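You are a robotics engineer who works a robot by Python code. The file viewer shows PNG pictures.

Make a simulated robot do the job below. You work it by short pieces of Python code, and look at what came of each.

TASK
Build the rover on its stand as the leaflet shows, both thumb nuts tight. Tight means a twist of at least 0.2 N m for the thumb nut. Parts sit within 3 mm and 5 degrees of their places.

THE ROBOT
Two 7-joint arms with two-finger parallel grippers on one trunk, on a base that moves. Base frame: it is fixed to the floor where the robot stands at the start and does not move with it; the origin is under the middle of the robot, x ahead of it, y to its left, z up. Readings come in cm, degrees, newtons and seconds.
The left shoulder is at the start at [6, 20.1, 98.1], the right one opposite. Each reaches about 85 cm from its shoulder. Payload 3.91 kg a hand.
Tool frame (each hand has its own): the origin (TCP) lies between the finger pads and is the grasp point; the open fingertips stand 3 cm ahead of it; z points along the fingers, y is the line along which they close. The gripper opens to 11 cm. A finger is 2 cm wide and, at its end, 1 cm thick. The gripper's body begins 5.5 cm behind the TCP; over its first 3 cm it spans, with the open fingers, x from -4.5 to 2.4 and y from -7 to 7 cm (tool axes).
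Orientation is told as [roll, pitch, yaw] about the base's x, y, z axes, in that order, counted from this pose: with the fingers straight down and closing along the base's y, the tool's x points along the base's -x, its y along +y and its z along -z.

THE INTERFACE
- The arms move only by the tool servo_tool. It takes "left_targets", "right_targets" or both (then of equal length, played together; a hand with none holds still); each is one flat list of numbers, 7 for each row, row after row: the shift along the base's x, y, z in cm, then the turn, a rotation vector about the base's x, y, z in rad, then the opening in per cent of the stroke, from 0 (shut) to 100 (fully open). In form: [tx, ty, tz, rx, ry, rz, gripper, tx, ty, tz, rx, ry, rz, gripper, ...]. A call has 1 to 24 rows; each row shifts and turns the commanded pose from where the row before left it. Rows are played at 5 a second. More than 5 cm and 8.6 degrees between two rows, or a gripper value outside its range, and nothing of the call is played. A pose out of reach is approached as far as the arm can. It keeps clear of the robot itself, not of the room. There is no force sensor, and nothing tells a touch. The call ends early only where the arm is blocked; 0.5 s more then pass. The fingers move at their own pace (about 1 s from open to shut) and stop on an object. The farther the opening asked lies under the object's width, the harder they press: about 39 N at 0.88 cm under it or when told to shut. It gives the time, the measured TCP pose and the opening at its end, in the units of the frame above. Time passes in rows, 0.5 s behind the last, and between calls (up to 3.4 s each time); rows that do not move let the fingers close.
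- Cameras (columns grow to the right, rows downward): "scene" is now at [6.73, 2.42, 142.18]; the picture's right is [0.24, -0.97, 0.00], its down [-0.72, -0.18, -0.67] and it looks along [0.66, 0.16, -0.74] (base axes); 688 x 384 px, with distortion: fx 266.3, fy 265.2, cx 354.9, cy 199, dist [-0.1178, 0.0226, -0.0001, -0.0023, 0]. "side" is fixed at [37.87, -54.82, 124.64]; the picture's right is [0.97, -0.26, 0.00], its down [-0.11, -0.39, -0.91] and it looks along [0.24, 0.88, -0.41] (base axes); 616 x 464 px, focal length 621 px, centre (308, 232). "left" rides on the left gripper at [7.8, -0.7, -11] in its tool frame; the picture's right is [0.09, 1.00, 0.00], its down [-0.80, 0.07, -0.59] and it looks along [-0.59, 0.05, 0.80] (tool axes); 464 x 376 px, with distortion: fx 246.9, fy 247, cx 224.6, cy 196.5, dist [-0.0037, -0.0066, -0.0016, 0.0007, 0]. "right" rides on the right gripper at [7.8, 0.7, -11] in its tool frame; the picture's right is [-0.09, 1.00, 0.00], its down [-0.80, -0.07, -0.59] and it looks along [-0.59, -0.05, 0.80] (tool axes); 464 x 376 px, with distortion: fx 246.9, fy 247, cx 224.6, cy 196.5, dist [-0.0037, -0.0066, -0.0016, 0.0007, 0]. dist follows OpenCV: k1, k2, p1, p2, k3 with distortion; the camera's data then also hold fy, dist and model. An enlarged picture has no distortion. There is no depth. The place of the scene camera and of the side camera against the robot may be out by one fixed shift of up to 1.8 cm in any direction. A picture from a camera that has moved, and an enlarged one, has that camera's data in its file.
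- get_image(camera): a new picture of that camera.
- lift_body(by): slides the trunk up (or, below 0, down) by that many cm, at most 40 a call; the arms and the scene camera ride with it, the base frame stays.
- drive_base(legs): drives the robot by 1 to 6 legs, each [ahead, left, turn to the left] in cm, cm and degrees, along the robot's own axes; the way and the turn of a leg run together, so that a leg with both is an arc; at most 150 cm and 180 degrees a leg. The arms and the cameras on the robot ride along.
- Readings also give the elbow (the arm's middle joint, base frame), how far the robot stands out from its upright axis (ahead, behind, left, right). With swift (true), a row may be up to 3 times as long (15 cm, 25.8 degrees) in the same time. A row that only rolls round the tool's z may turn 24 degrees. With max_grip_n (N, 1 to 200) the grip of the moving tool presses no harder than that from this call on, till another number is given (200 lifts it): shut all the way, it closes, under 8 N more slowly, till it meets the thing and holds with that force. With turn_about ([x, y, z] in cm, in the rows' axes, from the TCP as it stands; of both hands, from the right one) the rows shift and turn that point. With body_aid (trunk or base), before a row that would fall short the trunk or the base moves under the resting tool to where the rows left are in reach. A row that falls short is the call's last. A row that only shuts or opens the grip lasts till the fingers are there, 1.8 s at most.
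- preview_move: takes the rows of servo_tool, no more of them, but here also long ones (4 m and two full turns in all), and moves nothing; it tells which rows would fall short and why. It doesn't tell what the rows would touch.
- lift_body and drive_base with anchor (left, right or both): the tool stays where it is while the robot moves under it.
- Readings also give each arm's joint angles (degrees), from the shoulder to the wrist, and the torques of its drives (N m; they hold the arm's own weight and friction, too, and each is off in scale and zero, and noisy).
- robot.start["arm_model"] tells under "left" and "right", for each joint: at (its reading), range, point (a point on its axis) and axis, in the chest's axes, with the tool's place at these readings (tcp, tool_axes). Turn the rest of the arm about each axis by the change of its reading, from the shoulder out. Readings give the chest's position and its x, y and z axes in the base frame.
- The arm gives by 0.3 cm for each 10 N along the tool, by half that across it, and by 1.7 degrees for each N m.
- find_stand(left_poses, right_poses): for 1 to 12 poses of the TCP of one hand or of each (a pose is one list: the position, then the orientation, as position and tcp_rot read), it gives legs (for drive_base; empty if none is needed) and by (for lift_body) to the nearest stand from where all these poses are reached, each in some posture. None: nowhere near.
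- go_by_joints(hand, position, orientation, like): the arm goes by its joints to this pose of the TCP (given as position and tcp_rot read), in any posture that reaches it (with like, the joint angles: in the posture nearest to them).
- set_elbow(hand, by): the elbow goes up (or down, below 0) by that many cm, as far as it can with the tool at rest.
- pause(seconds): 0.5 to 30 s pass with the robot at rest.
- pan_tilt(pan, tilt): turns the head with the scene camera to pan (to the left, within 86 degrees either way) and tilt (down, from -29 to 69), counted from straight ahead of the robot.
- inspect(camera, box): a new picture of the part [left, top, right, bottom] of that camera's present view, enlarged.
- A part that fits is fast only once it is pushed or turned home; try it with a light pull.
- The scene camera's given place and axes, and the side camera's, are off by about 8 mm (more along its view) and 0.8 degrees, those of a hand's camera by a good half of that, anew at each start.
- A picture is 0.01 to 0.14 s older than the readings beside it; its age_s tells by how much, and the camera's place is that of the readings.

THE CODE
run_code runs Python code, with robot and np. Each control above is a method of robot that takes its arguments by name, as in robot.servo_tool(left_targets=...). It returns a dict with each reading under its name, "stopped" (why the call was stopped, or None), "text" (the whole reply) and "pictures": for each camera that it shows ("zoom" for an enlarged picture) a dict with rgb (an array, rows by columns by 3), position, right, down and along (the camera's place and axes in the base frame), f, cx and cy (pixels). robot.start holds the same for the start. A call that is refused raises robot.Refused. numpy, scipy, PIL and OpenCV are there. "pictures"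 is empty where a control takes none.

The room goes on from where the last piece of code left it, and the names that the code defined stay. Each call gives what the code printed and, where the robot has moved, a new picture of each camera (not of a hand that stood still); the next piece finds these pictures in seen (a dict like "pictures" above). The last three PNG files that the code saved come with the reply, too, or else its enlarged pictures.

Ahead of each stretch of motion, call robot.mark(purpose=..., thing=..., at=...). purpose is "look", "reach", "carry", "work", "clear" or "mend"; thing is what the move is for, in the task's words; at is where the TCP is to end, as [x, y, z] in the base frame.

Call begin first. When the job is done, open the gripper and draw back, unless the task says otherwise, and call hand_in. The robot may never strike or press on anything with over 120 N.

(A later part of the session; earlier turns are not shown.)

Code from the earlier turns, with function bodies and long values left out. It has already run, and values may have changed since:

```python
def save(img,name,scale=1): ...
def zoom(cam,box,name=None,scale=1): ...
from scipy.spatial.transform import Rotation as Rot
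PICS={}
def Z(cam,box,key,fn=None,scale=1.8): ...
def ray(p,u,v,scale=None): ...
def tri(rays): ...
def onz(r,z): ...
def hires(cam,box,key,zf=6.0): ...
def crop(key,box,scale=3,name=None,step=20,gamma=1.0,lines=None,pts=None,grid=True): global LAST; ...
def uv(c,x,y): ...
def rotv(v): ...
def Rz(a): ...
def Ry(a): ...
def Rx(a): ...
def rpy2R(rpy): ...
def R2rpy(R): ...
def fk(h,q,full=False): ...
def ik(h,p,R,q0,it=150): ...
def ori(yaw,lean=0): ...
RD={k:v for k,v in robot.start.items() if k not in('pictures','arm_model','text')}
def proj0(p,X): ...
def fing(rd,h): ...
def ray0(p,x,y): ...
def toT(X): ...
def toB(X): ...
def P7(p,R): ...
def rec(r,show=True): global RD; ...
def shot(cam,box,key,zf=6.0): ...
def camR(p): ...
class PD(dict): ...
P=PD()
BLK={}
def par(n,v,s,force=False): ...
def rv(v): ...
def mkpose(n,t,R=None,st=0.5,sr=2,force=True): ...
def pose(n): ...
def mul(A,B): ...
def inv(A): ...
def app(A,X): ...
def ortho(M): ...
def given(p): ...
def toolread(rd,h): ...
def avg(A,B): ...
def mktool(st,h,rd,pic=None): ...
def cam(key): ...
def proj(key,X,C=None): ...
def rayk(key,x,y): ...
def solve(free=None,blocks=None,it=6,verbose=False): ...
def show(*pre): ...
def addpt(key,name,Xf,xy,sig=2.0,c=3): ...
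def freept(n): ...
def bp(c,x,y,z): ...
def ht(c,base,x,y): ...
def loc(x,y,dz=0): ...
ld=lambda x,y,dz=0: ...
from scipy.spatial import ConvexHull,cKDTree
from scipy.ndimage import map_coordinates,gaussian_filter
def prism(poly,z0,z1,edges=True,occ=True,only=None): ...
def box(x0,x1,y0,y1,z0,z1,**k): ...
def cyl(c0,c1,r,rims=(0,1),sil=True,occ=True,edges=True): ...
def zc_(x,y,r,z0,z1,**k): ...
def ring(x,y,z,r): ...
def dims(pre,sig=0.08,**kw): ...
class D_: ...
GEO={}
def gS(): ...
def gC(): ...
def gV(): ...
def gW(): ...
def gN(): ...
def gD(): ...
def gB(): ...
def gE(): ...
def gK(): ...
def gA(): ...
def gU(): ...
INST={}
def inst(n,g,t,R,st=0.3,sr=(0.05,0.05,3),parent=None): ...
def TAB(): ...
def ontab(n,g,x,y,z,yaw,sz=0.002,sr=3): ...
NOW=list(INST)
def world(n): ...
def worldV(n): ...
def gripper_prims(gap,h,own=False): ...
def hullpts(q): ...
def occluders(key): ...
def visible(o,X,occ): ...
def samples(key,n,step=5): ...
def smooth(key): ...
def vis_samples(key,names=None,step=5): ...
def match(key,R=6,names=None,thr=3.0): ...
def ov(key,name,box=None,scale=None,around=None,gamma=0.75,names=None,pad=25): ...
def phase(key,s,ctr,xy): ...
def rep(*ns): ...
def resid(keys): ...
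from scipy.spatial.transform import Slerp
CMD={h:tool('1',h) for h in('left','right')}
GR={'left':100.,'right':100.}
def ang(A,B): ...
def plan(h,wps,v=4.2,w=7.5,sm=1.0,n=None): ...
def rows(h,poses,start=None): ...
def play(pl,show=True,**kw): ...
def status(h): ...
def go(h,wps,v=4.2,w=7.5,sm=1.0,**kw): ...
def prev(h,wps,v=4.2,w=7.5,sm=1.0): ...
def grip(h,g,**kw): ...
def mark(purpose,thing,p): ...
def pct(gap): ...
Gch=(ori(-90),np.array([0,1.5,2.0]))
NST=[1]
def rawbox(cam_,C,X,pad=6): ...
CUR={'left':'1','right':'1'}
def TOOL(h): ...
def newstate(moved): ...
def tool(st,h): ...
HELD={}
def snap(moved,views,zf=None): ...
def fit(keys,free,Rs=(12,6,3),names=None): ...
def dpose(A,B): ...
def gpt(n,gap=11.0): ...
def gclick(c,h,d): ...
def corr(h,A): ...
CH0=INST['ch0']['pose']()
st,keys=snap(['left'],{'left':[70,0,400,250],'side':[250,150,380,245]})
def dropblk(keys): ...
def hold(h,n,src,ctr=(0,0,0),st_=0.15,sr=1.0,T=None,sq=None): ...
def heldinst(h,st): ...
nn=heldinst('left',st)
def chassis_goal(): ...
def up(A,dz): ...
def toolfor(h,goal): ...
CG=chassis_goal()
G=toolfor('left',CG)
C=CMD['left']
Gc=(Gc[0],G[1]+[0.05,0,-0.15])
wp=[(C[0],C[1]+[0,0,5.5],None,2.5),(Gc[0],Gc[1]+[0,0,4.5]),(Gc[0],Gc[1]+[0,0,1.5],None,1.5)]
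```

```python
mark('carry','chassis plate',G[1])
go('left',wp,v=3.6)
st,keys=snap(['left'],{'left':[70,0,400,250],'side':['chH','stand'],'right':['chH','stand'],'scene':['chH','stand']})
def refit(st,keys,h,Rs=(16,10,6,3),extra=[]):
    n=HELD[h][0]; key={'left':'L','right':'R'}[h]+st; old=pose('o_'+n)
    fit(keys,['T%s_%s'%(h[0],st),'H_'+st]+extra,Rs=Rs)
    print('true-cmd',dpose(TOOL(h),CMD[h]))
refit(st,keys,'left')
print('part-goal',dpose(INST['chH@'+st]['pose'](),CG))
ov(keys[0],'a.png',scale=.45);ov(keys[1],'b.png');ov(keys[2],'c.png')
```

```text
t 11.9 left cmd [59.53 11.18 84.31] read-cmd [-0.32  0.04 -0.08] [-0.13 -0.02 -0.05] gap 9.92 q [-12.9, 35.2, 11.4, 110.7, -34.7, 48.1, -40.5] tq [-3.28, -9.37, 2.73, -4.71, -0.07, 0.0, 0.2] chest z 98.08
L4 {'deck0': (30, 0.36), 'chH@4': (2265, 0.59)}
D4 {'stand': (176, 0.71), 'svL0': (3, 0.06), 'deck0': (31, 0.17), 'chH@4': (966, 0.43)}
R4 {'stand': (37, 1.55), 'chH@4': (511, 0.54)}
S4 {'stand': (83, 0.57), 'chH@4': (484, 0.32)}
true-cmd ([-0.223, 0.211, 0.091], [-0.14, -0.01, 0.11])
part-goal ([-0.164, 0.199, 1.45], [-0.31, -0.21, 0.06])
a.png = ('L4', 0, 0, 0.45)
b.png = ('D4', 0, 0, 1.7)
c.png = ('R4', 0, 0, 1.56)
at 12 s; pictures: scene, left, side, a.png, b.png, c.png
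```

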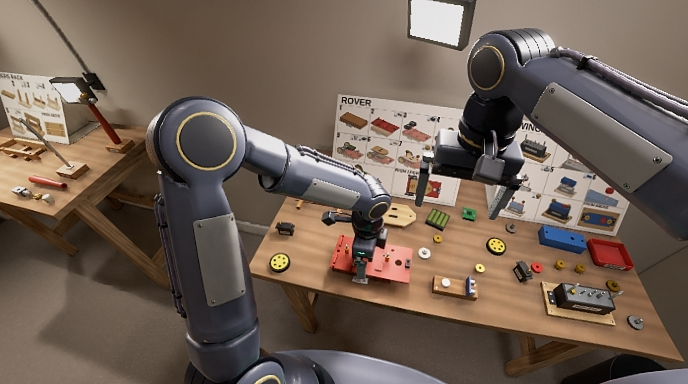

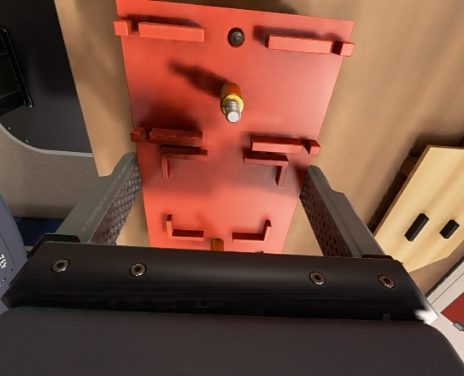

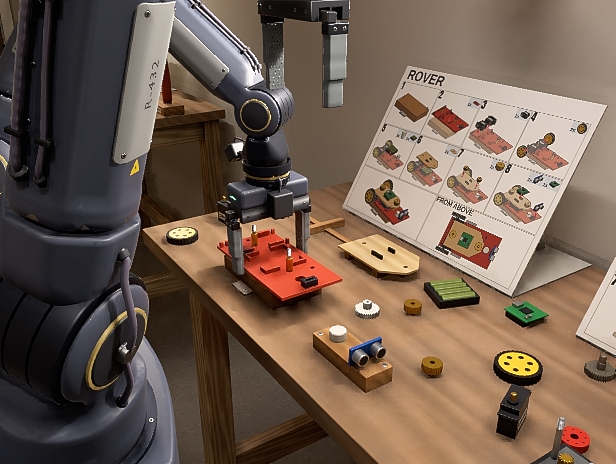

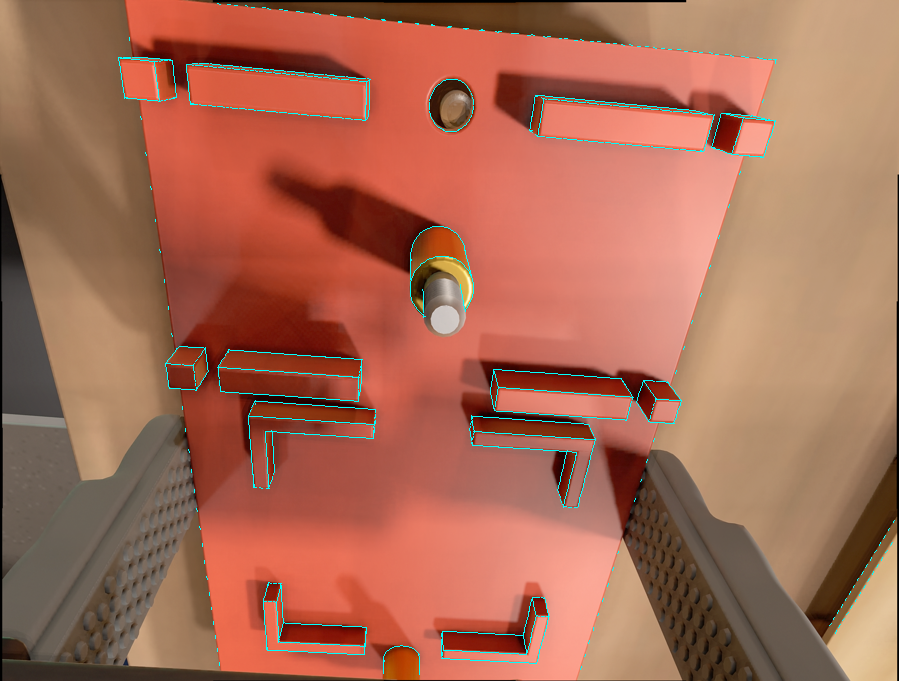

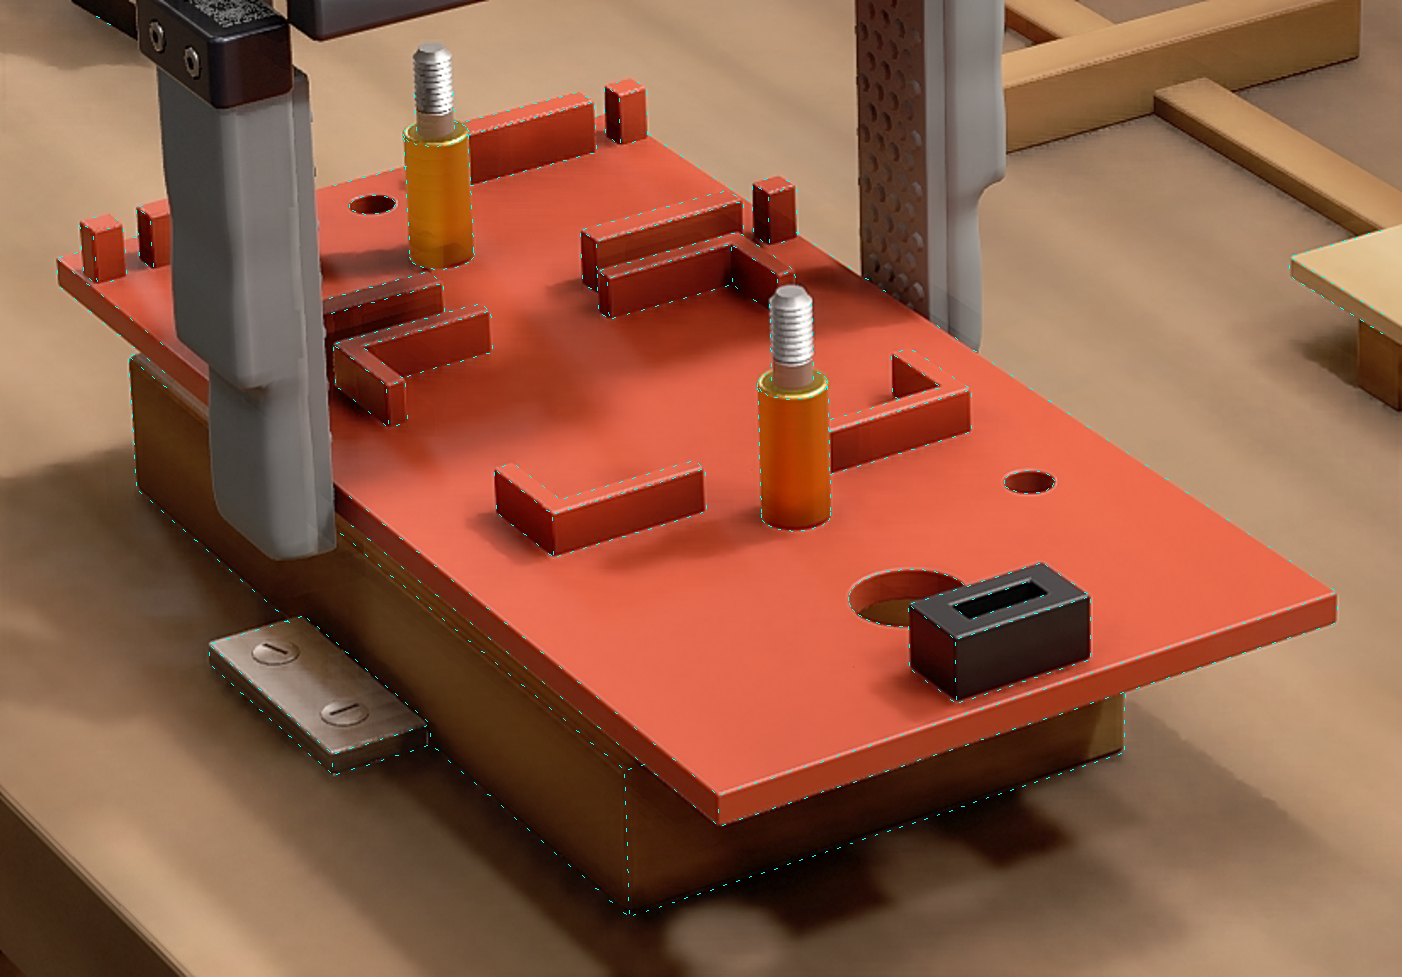

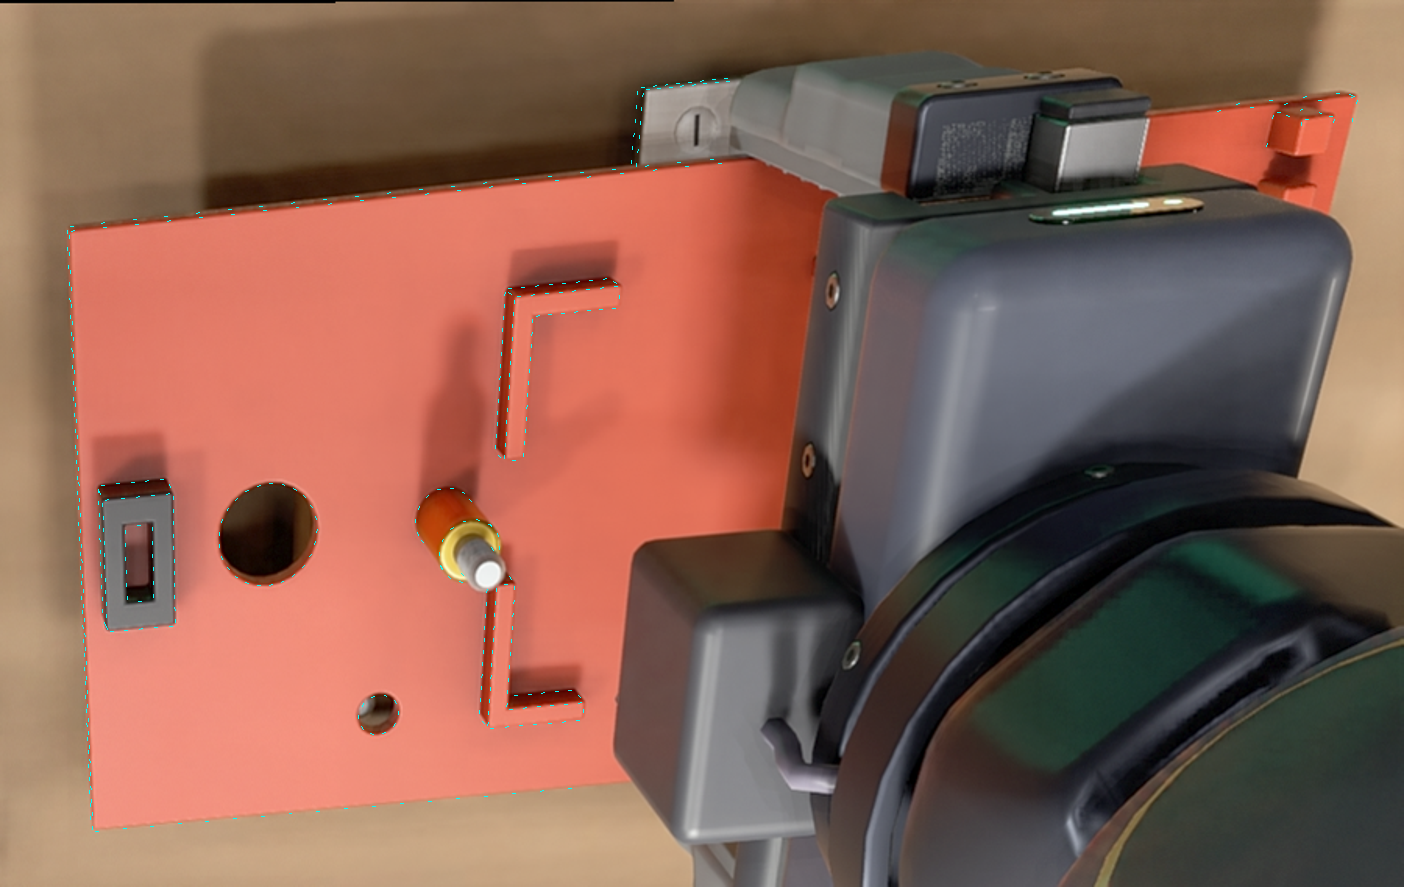

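```python
print(proj('L4',freept('pinA')())*0.45,freept('pinA')(),app(INST['stand']['pose'](),[P['dS.ax'],P['dS.ay'],.87]))
def newstate(moved):
    NST[0]+=1; st=str(NST[0])
    for h in CUR:
        if h in moved:
            pic=robot.get_image(camera=h)['pictures'][h]; mktool(st,h,RD,{k:np.array(pic[k]) for k in('position','right','down','along')})
        else:
            A=TOOL(h); mkpose('T%s_%s'%(h[0],st),A[1],A[0],0.04,0.05)
        CUR[h]=st
    return st
def refit(st,keys,h,Rs=(12,6,3),extra=[]):
    fit(keys,['Tl_'+st+'.','Tr_'+st+'.','H_'+st+'.']+extra,Rs=Rs)
    print('true-cmd',dpose(TOOL(h),CMD[h]))
def part(h): return mul(TOOL(h),pose('o_'+HELD[h][0]))
def aim(h,goal): return corr(h,toolfor(h,goal))
go('left',[aim('left',up(CG,1.1))],v=1,sm=0.5)
st,keys=snap(['left'],{'left':[150,0,330,80],'side':['chH','stand'],'right':['chH','stand']})
refit(st,keys,'left')
print('part-goal',dpose(part('left'),CG))
q=proj(keys[0],freept('pinA')())[0]
crop(keys[0],[q[0]-120,q[1]-120,q[0]+120,q[1]+120],3,'a.png',pts=[q,proj(keys[0],app(part('left'),[0,P['dC.ay'],-1.1+.4]))[0]],gamma=.6)
```

```text
[[456.93 117.02]] [59.38 18.51 81.29] [59.37 18.53 81.3 ]
t 12.6 left cmd [59.71 10.97 83.97] read-cmd [-0.29  0.01 -0.07] [ 0.06 -0.02  0.21] gap 9.92 q [-13.5, 36.2, 11.2, 109.9, -35.0, 48.4, -39.8] tq [-3.35, -9.5, 2.83, -4.15, -0.09, -0.1, 0.18] chest z 98.08
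L5 {'stand': (30, 0.18), 'chH@5': (393, 0.51)}
D5 {'stand': (187, 0.89), 'svL0': (4, 0.07), 'deck0': (36, 0.19), 'chH@5': (965, 0.4)}
R5 {'stand': (43, 1.25), 'chH@5': (508, 0.54)}
true-cmd ([-0.225, -0.008, 0.178], [0.08, 0.07, 0.14])
part-goal ([-0.004, -0.211, 1.181], [0.22, 0.07, 0.03])
a.png = ('L5', 395, 72, 3)
at 13 s; pictures: scene, side, a.png
```

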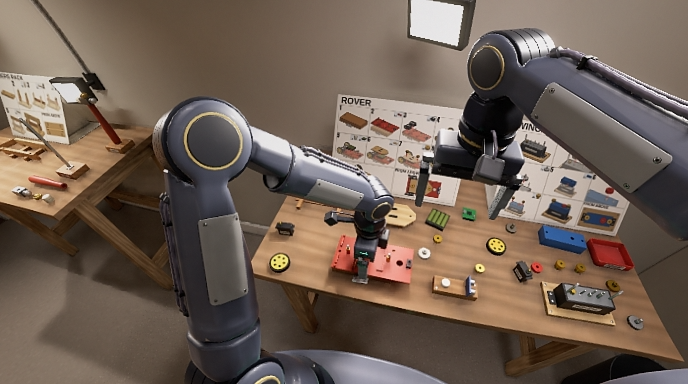

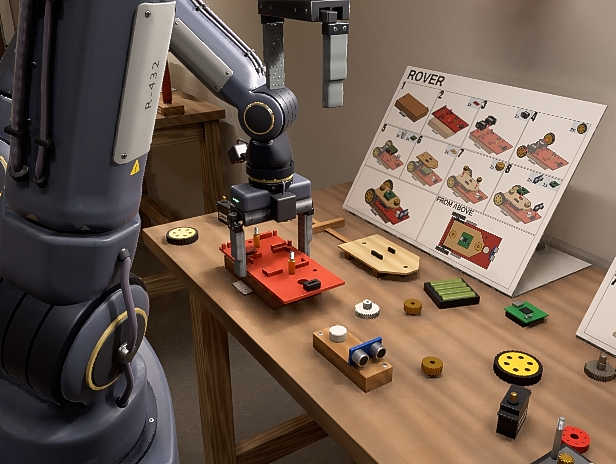

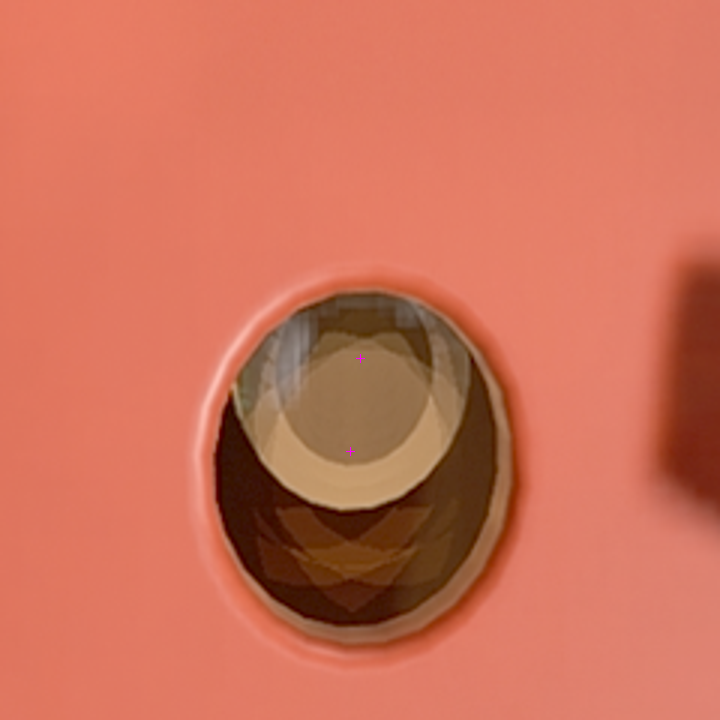

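```python
def pinA(): return app(INST['stand']['pose'](),[P['dS.ax'],P['dS.ay'],.87])
addpt(keys[0],'pinAtop',pinA,uv(LAST,353,378),0.3,None)
refit(st,keys,'left',Rs=(4,3)); print('part-goal',dpose(part('left'),CG))
A=aim('left',up(CG,1.05))
go('left',[(CMD['left'][0],A[1])],v=1,sm=0.5)
st,keys=snap(['left'],{'left':[150,0,330,80],'side':['chH','stand']})
refit(st,keys,'left')
print('part-goal',dpose(part('left'),CG))
q=proj(keys[0],pinA())[0]
crop(keys[0],[q[0]-100,q[1]-100,q[0]+100,q[1]+100],3,'a.png',pts=[q,proj(keys[0],app(part('left'),[0,P['dC.ay'],-1.05+.4]))[0]],gamma=.6)
```

```text
L5 {'stand': (37, 1.14), 'chH@5': (393, 0.51)}
D5 {'stand': (187, 0.89), 'svL0': (4, 0.07), 'deck0': (36, 0.19), 'chH@5': (962, 0.4)}
R5 {'stand': (37, 0.5), 'chH@5': (507, 0.51)}
true-cmd ([-0.197, 0.05, 0.146], [0.11, 0.09, 0.2])
part-goal ([0.025, -0.151, 1.148], [0.25, 0.09, 0.09])
t 13.5 left cmd [59.68 11.13 83.86] read-cmd [-0.24  0.02 -0.05] [ 0.06 -0.02  0.21] gap 9.92 q [-13.3, 36.1, 11.1, 110.1, -35.1, 48.2, -40.0] tq [-2.61, -10.03, 3.03, -4.13, 0.06, 0.02, 0.06] chest z 98.08
L6 {'chH@6': (393, 0.55)}
D6 {'stand': (189, 0.87), 'deck0': (36, 0.17), 'chH@6': (969, 0.41)}
true-cmd ([-0.15, 0.033, 0.099], [0.08, 0.01, 0.14])
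part-goal ([0.047, -0.009, 0.998], [0.22, 0.02, 0.03])
a.png = ('L6', 407, 121, 3)
at 13 s; pictures: scene, side, a.png
```

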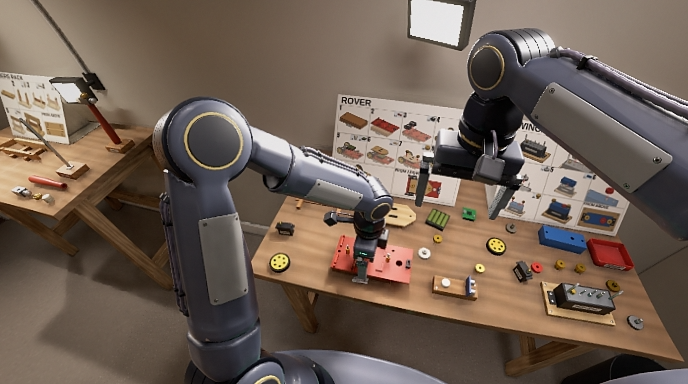

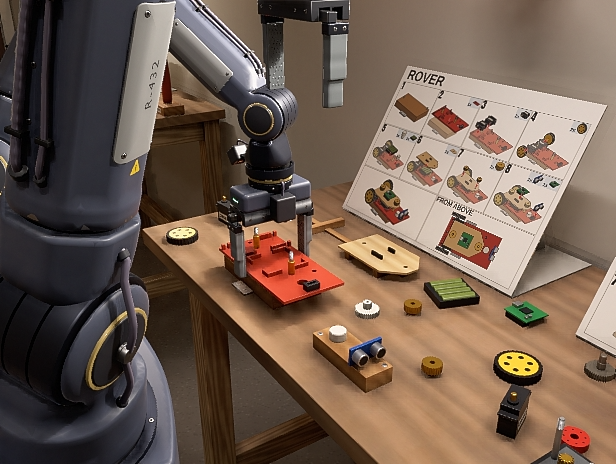

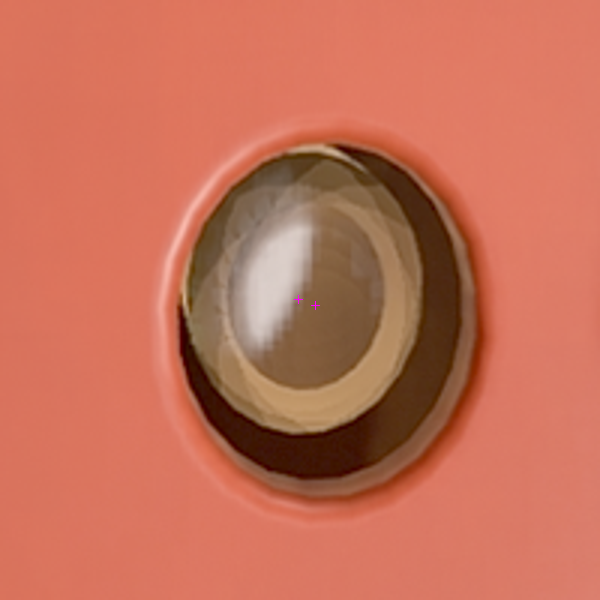

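```python
C=CMD['left']
go('left',[(C[0],C[1]+[-0.02,0,-1.25])],v=0.5,sm=0.5)
st,keys=snap(['left'],{'left':[70,0,400,250],'side':['chH','stand']})
refit(st,keys,'left',extra=['o_chH'])
print('part-goal',dpose(part('left'),CG)); show('o_chH')
ov(keys[1],'a.png')
```

```text
t 14.3 left cmd [59.66 11.13 82.61] read-cmd [-0.13  0.17  0.28] [-0.24 -0.03  0.21] gap 9.92 q [-13.2, 37.4, 10.5, 110.5, -35.9, 46.5, -39.4] tq [-2.56, -7.94, 2.41, -3.18, 0.01, -0.33, 0.18] chest z 98.09
L7 {'deck0': (19, 1.03), 'chH@7': (2259, 0.65)}
D7 {'stand': (113, 0.63), 'deck0': (34, 0.21), 'chH@7': (956, 0.4)}
true-cmd ([-0.165, 0.105, 0.396], [-0.01, -0.01, 0.18])
part-goal ([0.013, 0.059, 0.043], [0.07, 0.03, 0.05])
o_chH .x=-1.615(0.001) .a=0.152(0.022) .y=0.015(0.001) .b=-0.264(0.019) .z=2.069(0.002) .c=-0.238(0.006)
a.png = ('D7', 0, 0, 1.7)
at 14 s; pictures: scene, left, side, a.png
```

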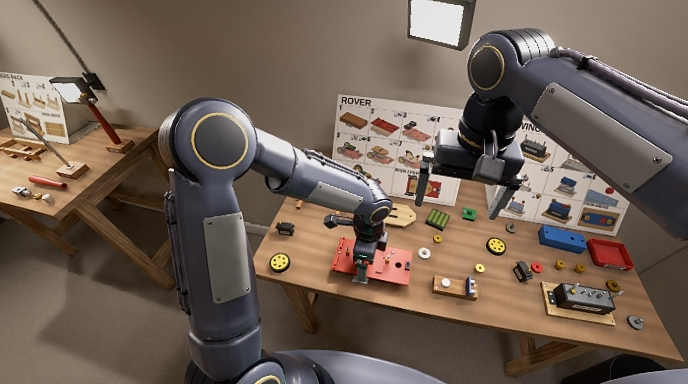

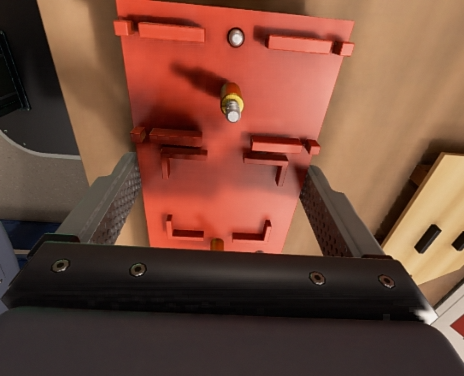

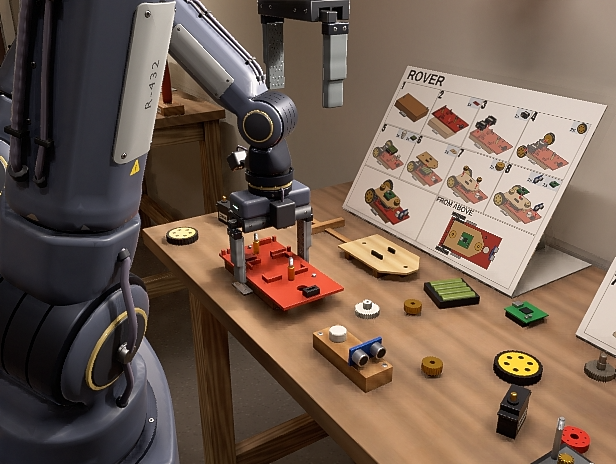

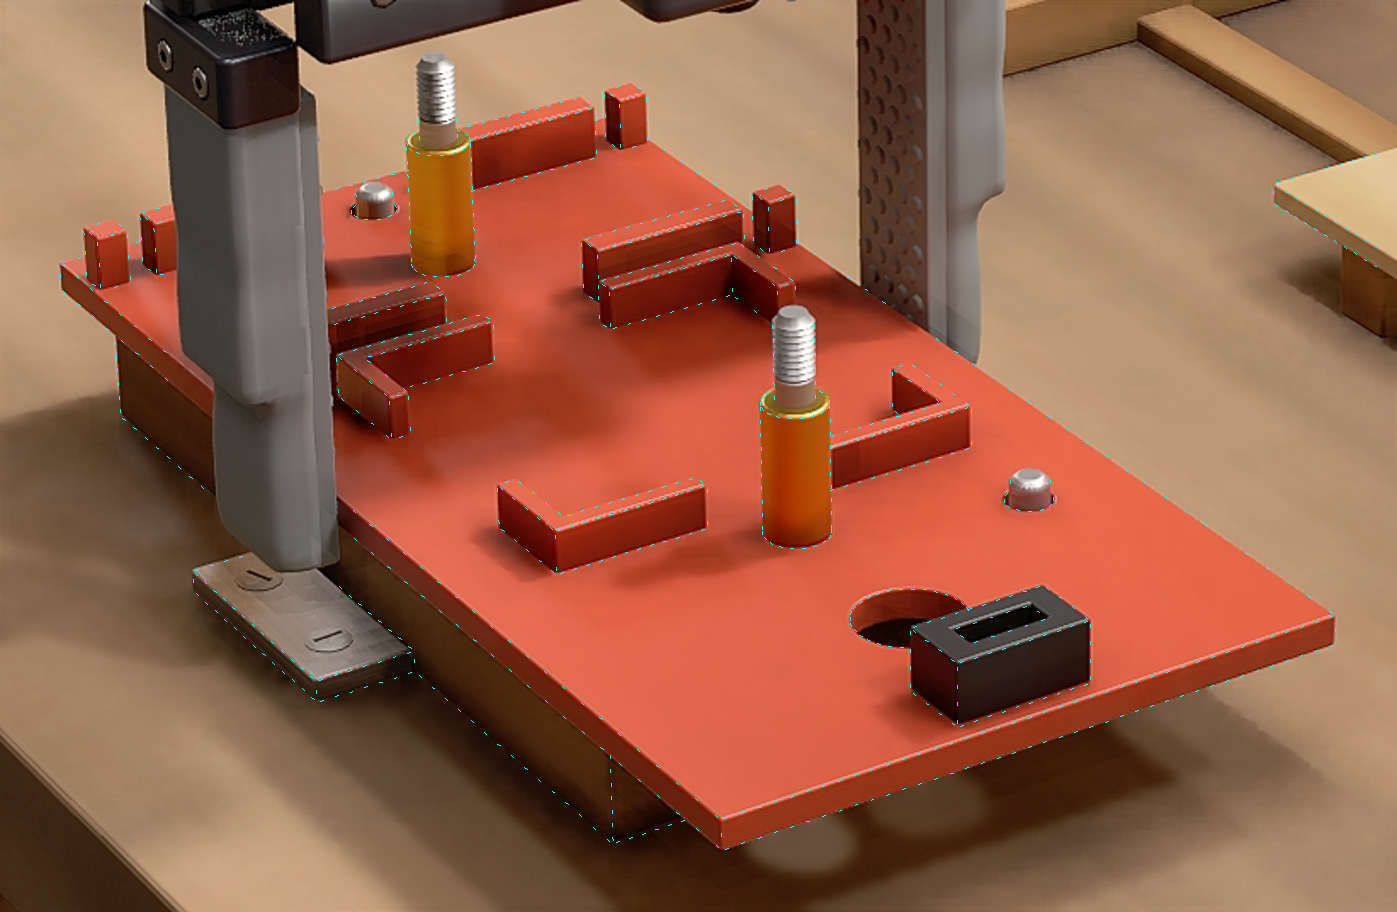

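```python
def drop(h,n,st_=0.08,sr=0.4,A=None):
    A=part(h) if A is None else A; g=HELD[h][1]; del HELD[h]; inst(n,g,A[1],A[0],st_,sr); NOW.append(n)
def back(A,d): return (A[0],A[1]-d*A[0][:,2])
def svgrip(lean=50,flip=False):
    R=ori(0,lean); corner=np.array([0.485,0,2.93]); tip=corner+R[:,0]*1.0
    return (R@Rz(180) if flip else R,tip-3*R[:,2])
GSV=svgrip(); print(GSV[1])
G=mul(INST['svL0']['pose'](),GSV); C=CMD['left']; pre=back(G,4.5)
midR=Slerp([0,1],Rot.from_matrix([C[0],G[0]]))(0.75).as_matrix()
wp=[(C[0],C[1]+[0,0,6.5],100,2.5),(midR,np.array([58,30,90.]),pct(8)),(pre[0],pre[1],pct(7))]
GR['left']=100; prev('left',wp); GR['left']=pct(9.0)
# the later way to the far pocket
def sv_goal(s):
    xb=(P['dC.rx1']+P['dC.px0'])/2-(P['dV.f0']+P['dV.f1'])/2
    return (Ry(90*s),np.array([s*xb,(P['dC.r0']+P['dC.r1'])/2,P['dV.t']]))
F=mul(mul(CG,sv_goal(1)),GSV); print(F[1],R2rpy(F[0]))
ps=plan('left',wp); ps=ps[3::4]+[ps[-1],(G[0],G[1],60),(G[0],G[1]+[0,0,6],60),(F[0],F[1]+[0,0,5],60),(F[0],F[1],60)]
print(robot.preview_move(left_targets=rows('left',ps))['text'])
```

```text
[-2.46  0.    4.09]
19 rows
every row is in reach
[64.72 16.33 84.34] [ 0.07 39.94  0.99]
every row is in reach
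at 14 s; pictures: scene, side
```

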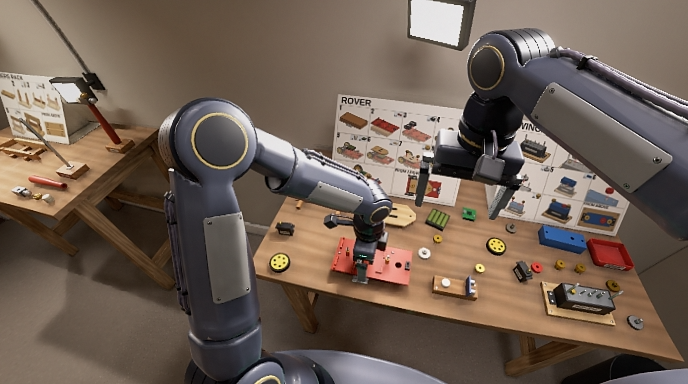

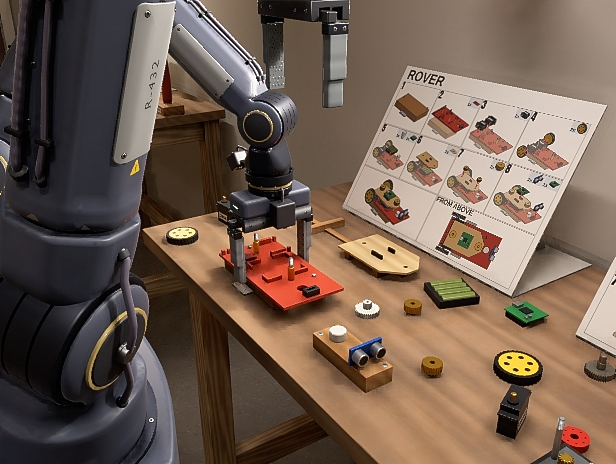

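```python
def tz(k,s,x,y,z): return onz(rayk(k,x/s,y/s),z)
rd_=tz('S1',.75,1405,621,78.9); gg=tz('S1',.75,1259,430,78.9)
lf0=np.array([85.5,30,78.1]); lf1=np.array([86.3,-12,78.1]); lt=tri([ray(PICS['S0a'],0,0) ])[0] if False else None
OBS={'gear':zc_(66.23,-3.73,1.65,78,79.9),'reddisc':zc_(rd_[0],rd_[1],1.5,78,79.0),'gear2':zc_(gg[0],gg[1],1.9,78,81),
 'table':box(49.2,110,-68,42,75,78.1),'rack':box(73,81.5,22,37,78,79.5),
 'winch':box(55,66,-58,-36.5,78,83.5),
 'leaflet':dict(t='prism',V=np.array([[85.4,30.2,78],[86.2,-12.2,78],[97,-12.2,105],[96,30.2,105],[99,30.2,78],[99,-12.2,78]])),
 'leaflet2':dict(t='prism',V=np.array([[86,-22.5,78],[87,-64,78],[97,-64,105],[96,-22.5,105],[99,-22.5,78],[99,-64,78]]))}
print(rd_,gg,tz('S1',.75,1424,703,78.5),tz('S1',.75,1140,375,78.3))
def edgepts(q,ds=0.35):
    V=hullpts(q); k=len(V)//2; E=[(i,(i+1)%k) for i in range(k)]; E+=[(a+k,b+k) for a,b in E]+[(i,i+k) for i in range(k)]
    return np.vstack([np.linspace(V[a],V[b],max(2,min(30,int(np.linalg.norm(V[a]-V[b])/ds)+2))) for a,b in E])
def clear(h,poses,skip=(),thr=1.2,held=True,sub=2,gap=None):
    obs={n:[q for q in world(n) if q['occ']] for n in NOW if n not in skip}; obs.update({k:[v] for k,v in OBS.items() if k not in skip})
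    o='left' if h=='right' else 'right'; obs['other hand']=[dict(q,V=app(CMD[o],q['V'])) for q in gripper_prims(RD[o+'_finger_gap'],o)]
    Hs={n:[(ConvexHull(hullpts(q)).equations,hullpts(q)) for q in L] for n,L in obs.items()}; best={}
    seq=[]; prevp=(CMD[h][0],CMD[h][1],GR[h])
    for q in poses:
        sl=Slerp([0,1],Rot.from_matrix([prevp[0],q[0]]))
        for t in np.linspace(0,1,sub+1)[1:]: seq.append((sl(t).as_matrix(),prevp[1]*(1-t)+q[1]*t,prevp[2]*(1-t)+q[2]*t))
        prevp=q
    for i,(R,p,g) in enumerate(seq):
        gp=gap if gap is not None else (RD[h+'_finger_gap'] if h in HELD else g*.11)
        pr=gripper_prims(gp,h); nm=['body','body2','tip','finger','slide','tip','finger','slide','wrist','camera','arm']
        if held and h in HELD:
            hp=[dict(q,V=app(pose('o_'+HELD[h][0]),q['V'])) for q in GEO[HELD[h][1]]() if q['occ']]; pr+=hp; nm+=['held']*len(hp)
        if i==0 or gp!=gp0: loc=[(edgepts(q),ConvexHull(hullpts(q)).equations) for q in pr]; gp0=gp
        for (pts,Eg),m in zip(loc,nm):
            X=pts@R.T+p; c=X.mean(0); rad=np.linalg.norm(X-c,axis=1).max()
            for n,L in Hs.items():
                for E,V in L:
                    if (E[:,:3]@c+E[:,3]).max()>rad+thr: continue
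                    d=min((X@E[:,:3].T+E[:,3]).max(1).min(),(((V-p)@R)@Eg[:,:3].T+Eg[:,3]).max(1).min())
                    if d<thr and d<best.get((n,m),(9,))[0]: best[(n,m)]=(round(float(d),2),round((i+1)/sub,1))
    print(len(poses),'rows; clearance',best)
    return best
A=part('left'); drop('left','ch')
mark('clear','chassis plate',CMD['left'][1]+[0,0,6.5])
grip('left',100)
ps=plan('left',wp); b=clear('left',ps)
if all(v[0]>0.2 for v in b.values()):
    mark('reach','servo',G[1]); play({'left':ps})
    st,keys=snap(['left'],{'left':[100,60,350,250],'side':['ch','stand'],'right':['ch','stand'],'scene':['ch','stand']})
    refit(st,keys,'left',Rs=(20,10,5,3),extra=['o_ch.'])
    print('chassis-goal',dpose(INST['ch']['pose'](),CG)); ov(keys[0],'a.png',gamma=.6)
```

```text
[ 68.76 -35.39  78.9 ] [ 81.1  -29.38  78.9 ] [ 63.97 -35.51  78.5 ] [ 84.58 -22.59  78.3 ]
t 15.1 left cmd [59.66 11.13 82.61] read-cmd [-0.09  0.01  0.03] [-0.14  0.08  0.21] gap 11.02 q [-13.2, 37.8, 10.3, 110.4, -36.1, 46.2, -39.3] tq [-3.13, -9.88, 2.71, -3.56, -0.01, -0.09, 0.15] chest z 98.07
19 rows; clearance {('stand', 'tip'): (1.17, 0.5), ('ch', 'tip'): (0.37, 0.5), ('stand', 'finger'): (1.19, 0.5), ('ch', 'finger'): (0.68, 0.5)}
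t 21.4 left cmd [57.89 35.56 85.11] read-cmd [-0.4   0.14 -0.06] [-0.04 -0.14 -0.02] gap 7.41 q [-23.0, 25.4, -59.8, 144.2, -34.5, -43.0, 13.4] tq [-1.54, -4.43, 0.42, -2.09, 0.16, -0.83, 0.08] chest z 98.1
L8 {'svL0': (424, 0.49), 'whL0': (112, 0.65)}
D8 {'stand': (131, 0.58), 'deck0': (34, 0.19), 'ch': (1074, 0.41)}
R8 {'stand': (79, 0.29), 'ch': (1132, 0.36)}
S8 {'stand': (84, 0.28), 'ch': (691, 0.43)}
true-cmd ([-0.403, 0.041, 0.083], [0.09, 0.05, 0.07])
chassis-goal ([0.011, -0.027, 0.07], [-0.02, 0.05, 0.07])
a.png = ('L8', 0, 0, 0.87)
at 21 s; pictures: scene, left, side, a.png
```

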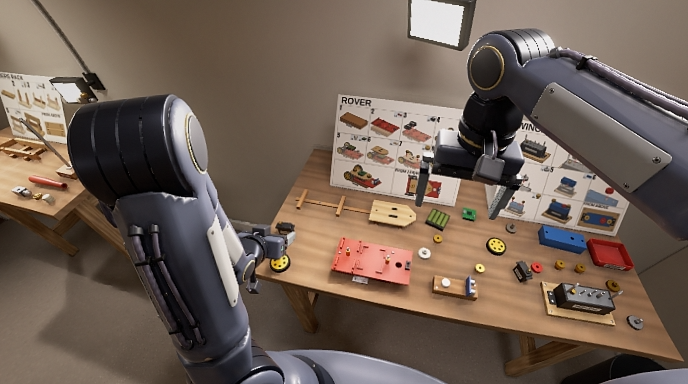

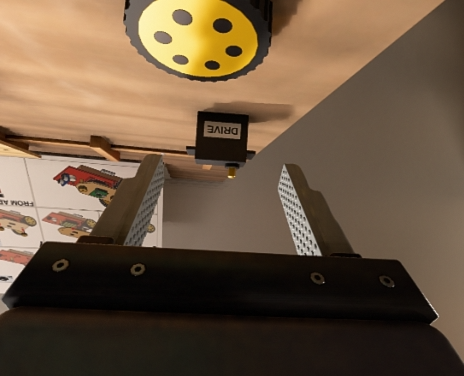

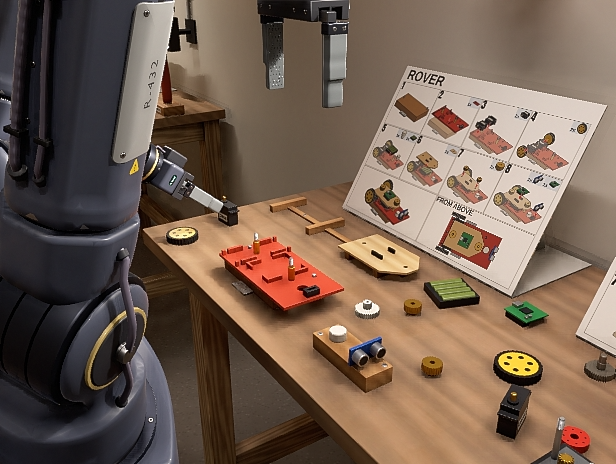

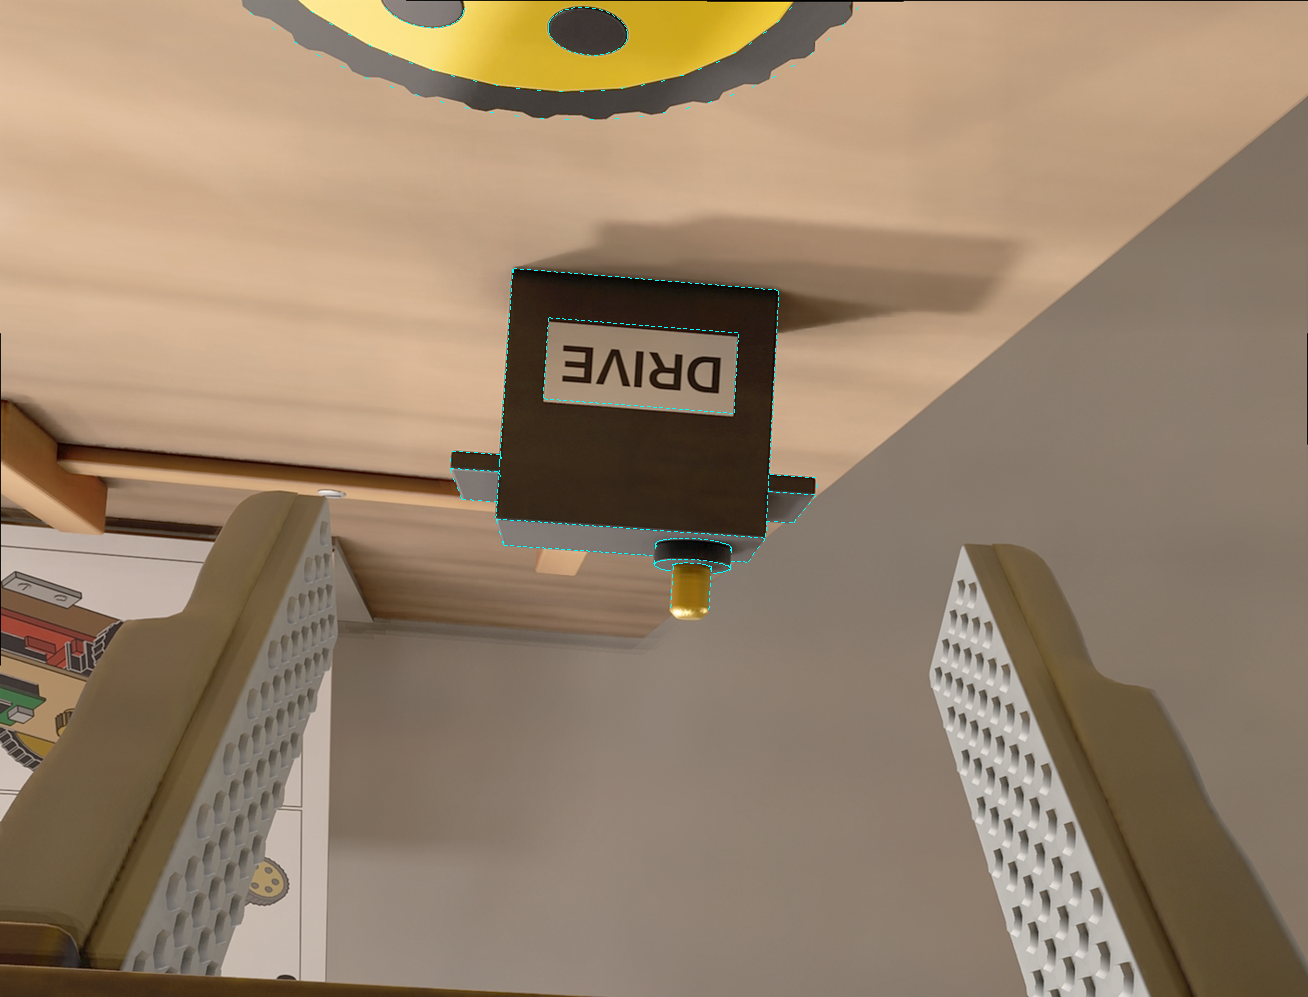

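```python
G=mul(INST['svL0']['pose'](),GSV); A=corr('left',G)
ps=plan('left',[A],v=1.8); clear('left',[(R,p+TOOL('left')[1]-CMD['left'][1],g) for R,p,g in ps])
play({'left':ps})
st,keys=snap(['left'],{'left':[120,60,340,250],'side':[195,175,255,235]})
refit(st,keys,'left'); print('tool-grasp',dpose(TOOL('left'),G)); ov(keys[0],'a.png',gamma=.6,scale=.6); ov(keys[1],'b.png',gamma=.6,scale=1.5)
```

```text
5 rows; clearance {('svL0', 'tip'): (0.79, 3.0), ('svL0', 'finger'): (0.81, 5.0)}
t 22.7 left cmd [61.72 35.89 82.13] read-cmd [-0.2  0.  -0.1] [ 0.06 -0.09  0.05] gap 6.97 q [-17.1, 36.9, -52.4, 137.2, -30.6, -47.1, 17.4] tq [-2.77, -6.72, -0.41, -1.72, 0.23, -0.86, 0.09] chest z 98.1
L9 {'svL0': (214, 0.53), 'whL0': (16, 0.69)}
D9 {'svL0': (121, 0.33), 'whL0': (185, 0.23), 'ch': (76, 0.43)}
true-cmd ([-0.31, -0.03, -0.14], [0.12, -0.05, 0.22])
tool-grasp ([0.093, -0.071, -0.223], [0.03, -0.09, 0.15])
a.png = ('L9', 0, 0, 0.6)
b.png = ('D9', 0, 0, 1.5)
at 23 s; pictures: scene, left, side, a.png, b.png
```

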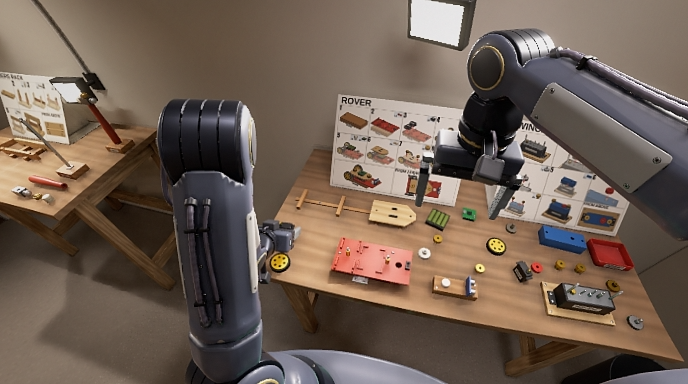

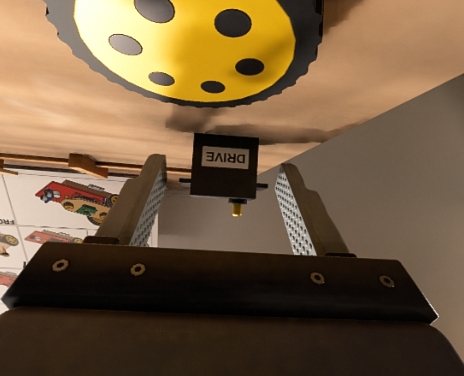

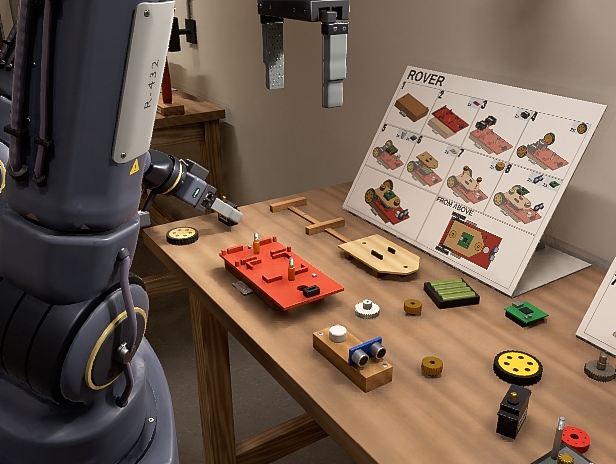

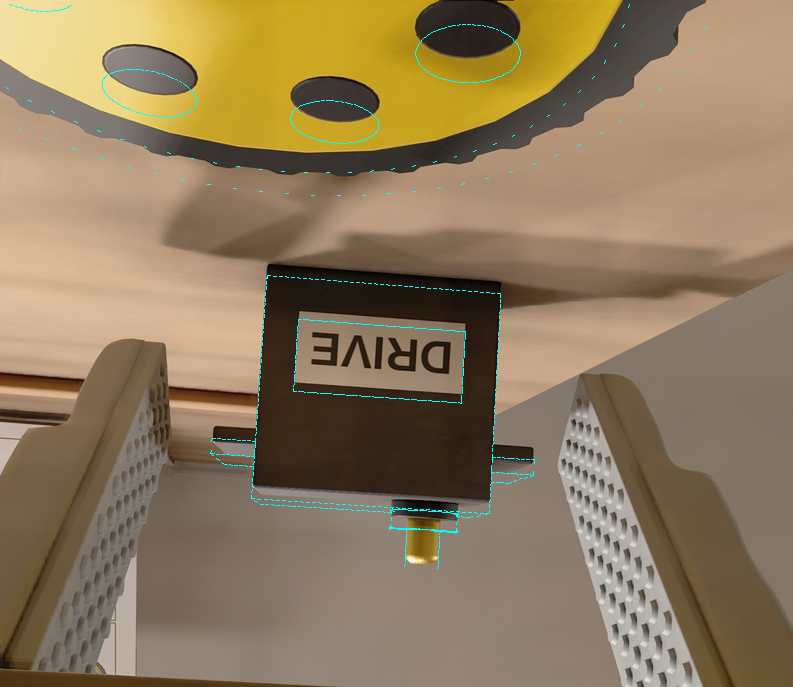

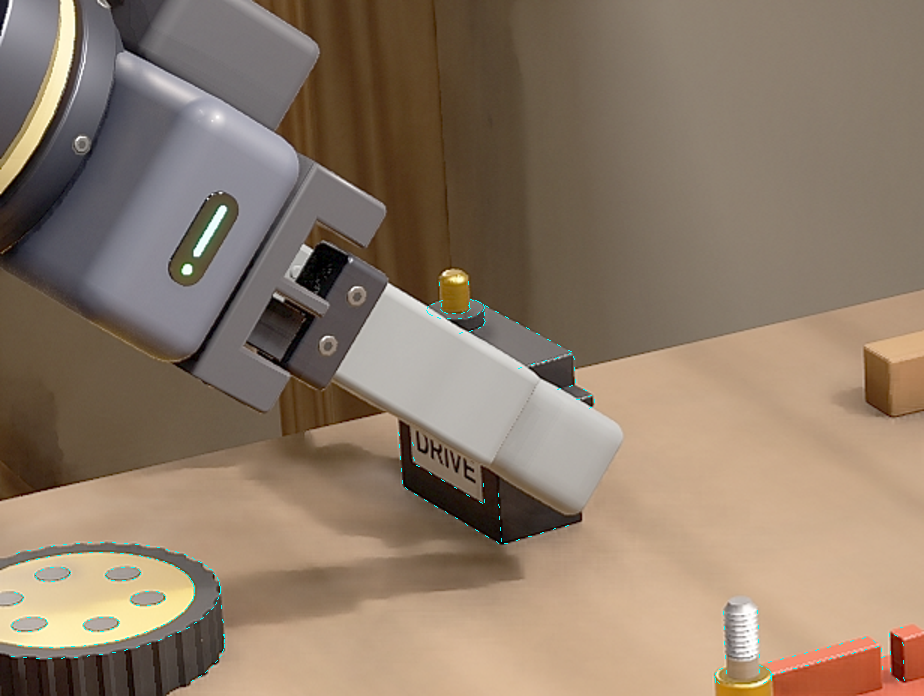

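```python
def coarse(keys,pre,rng=0.35,names=None,axes='xyz',n=15,blur=3.0):
    ns=[pre+'.'+a for a in axes]; data=[]
    for k in keys:
        vs=vis_samples(k,[m for m in PICS[k]['inst'] if names is None or m.split('@')[0] in names],step=8)
        if not vs: continue
        f=lambda:np.vstack([proj(k,W@worldV(m)) for m,(W,E,x,tg) in vs.items()])
        x0=f(); J=[]
        for q in ns: v=P[q]; P[q]=v+.01; J.append((f()-x0)/.01); P[q]=v
        J=np.array(J); mv=np.abs(J).max((0,2))>1e-3
        if not mv.any(): continue
        tg=np.vstack([v[3] for v in vs.values()])[mv]; nm=np.c_[-tg[:,1],tg[:,0]]; J=J[:,mv]; x0=x0[mv]
        b=max(1.2,blur*np.median(np.abs(J).max((0,2)))/100)
        im=(PICS[k]['rgb']/255.).astype(np.float32)**0.7
        gx=gaussian_filter(im,(b,b,0),order=(0,1,0))*b; gy=gaussian_filter(im,(b,b,0),order=(1,0,0))*b
        data.append((x0,J,nm,gx,gy))
    def sc(d):
        s=0
        for x0,J,nm,gx,gy in data:
            x=(x0+np.tensordot(d,J,1)).astype(int); i=np.clip(x[:,1],0,gx.shape[0]-1); j=np.clip(x[:,0],0,gx.shape[1]-1)
            s+=np.sqrt(np.linalg.norm(gx[i,j]*nm[:,:1]+gy[i,j]*nm[:,1:],axis=1)).sum()
        return s
    best=np.zeros(len(ns))
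    for r,m in((rng,n),(rng/n*2.5,7)):
        g=np.stack(np.meshgrid(*[np.linspace(-r,r,m)]*len(ns)),-1).reshape(-1,len(ns))+best; best=g[np.argmax([sc(d) for d in g])]
    for q,d in zip(ns,best): P[q]+=d
    return best
def refit(st,keys,h,Rs=(10,5,3),extra=[],co=True):
    if co: print('coarse',coarse(keys,'T%s_%s'%(h[0],st)))
    fit(keys,['Tl_'+st+'.','Tr_'+st+'.','H_'+st+'.']+extra,Rs=Rs)
    print('true-cmd',dpose(TOOL(h),CMD[h]))
refit(st,keys,'left'); print('tool-grasp',dpose(TOOL('left'),G)); ov(keys[0],'a.png',gamma=.6,scale=.6)
```

```text
coarse [-0.03 -0.    0.2 ]
L9 {'svL0': (467, 0.81), 'whL0': (245, 1.12)}
D9 {'svL0': (118, 0.33), 'whL0': (185, 0.23), 'ch': (76, 0.43)}
true-cmd ([-0.322, -0.03, 0.061], [0.14, -0.14, 0.12])
tool-grasp ([0.081, -0.071, -0.022], [0.05, -0.19, 0.05])
a.png = ('L9', 0, 0, 0.6)
at 23 s; pictures: a.png
```

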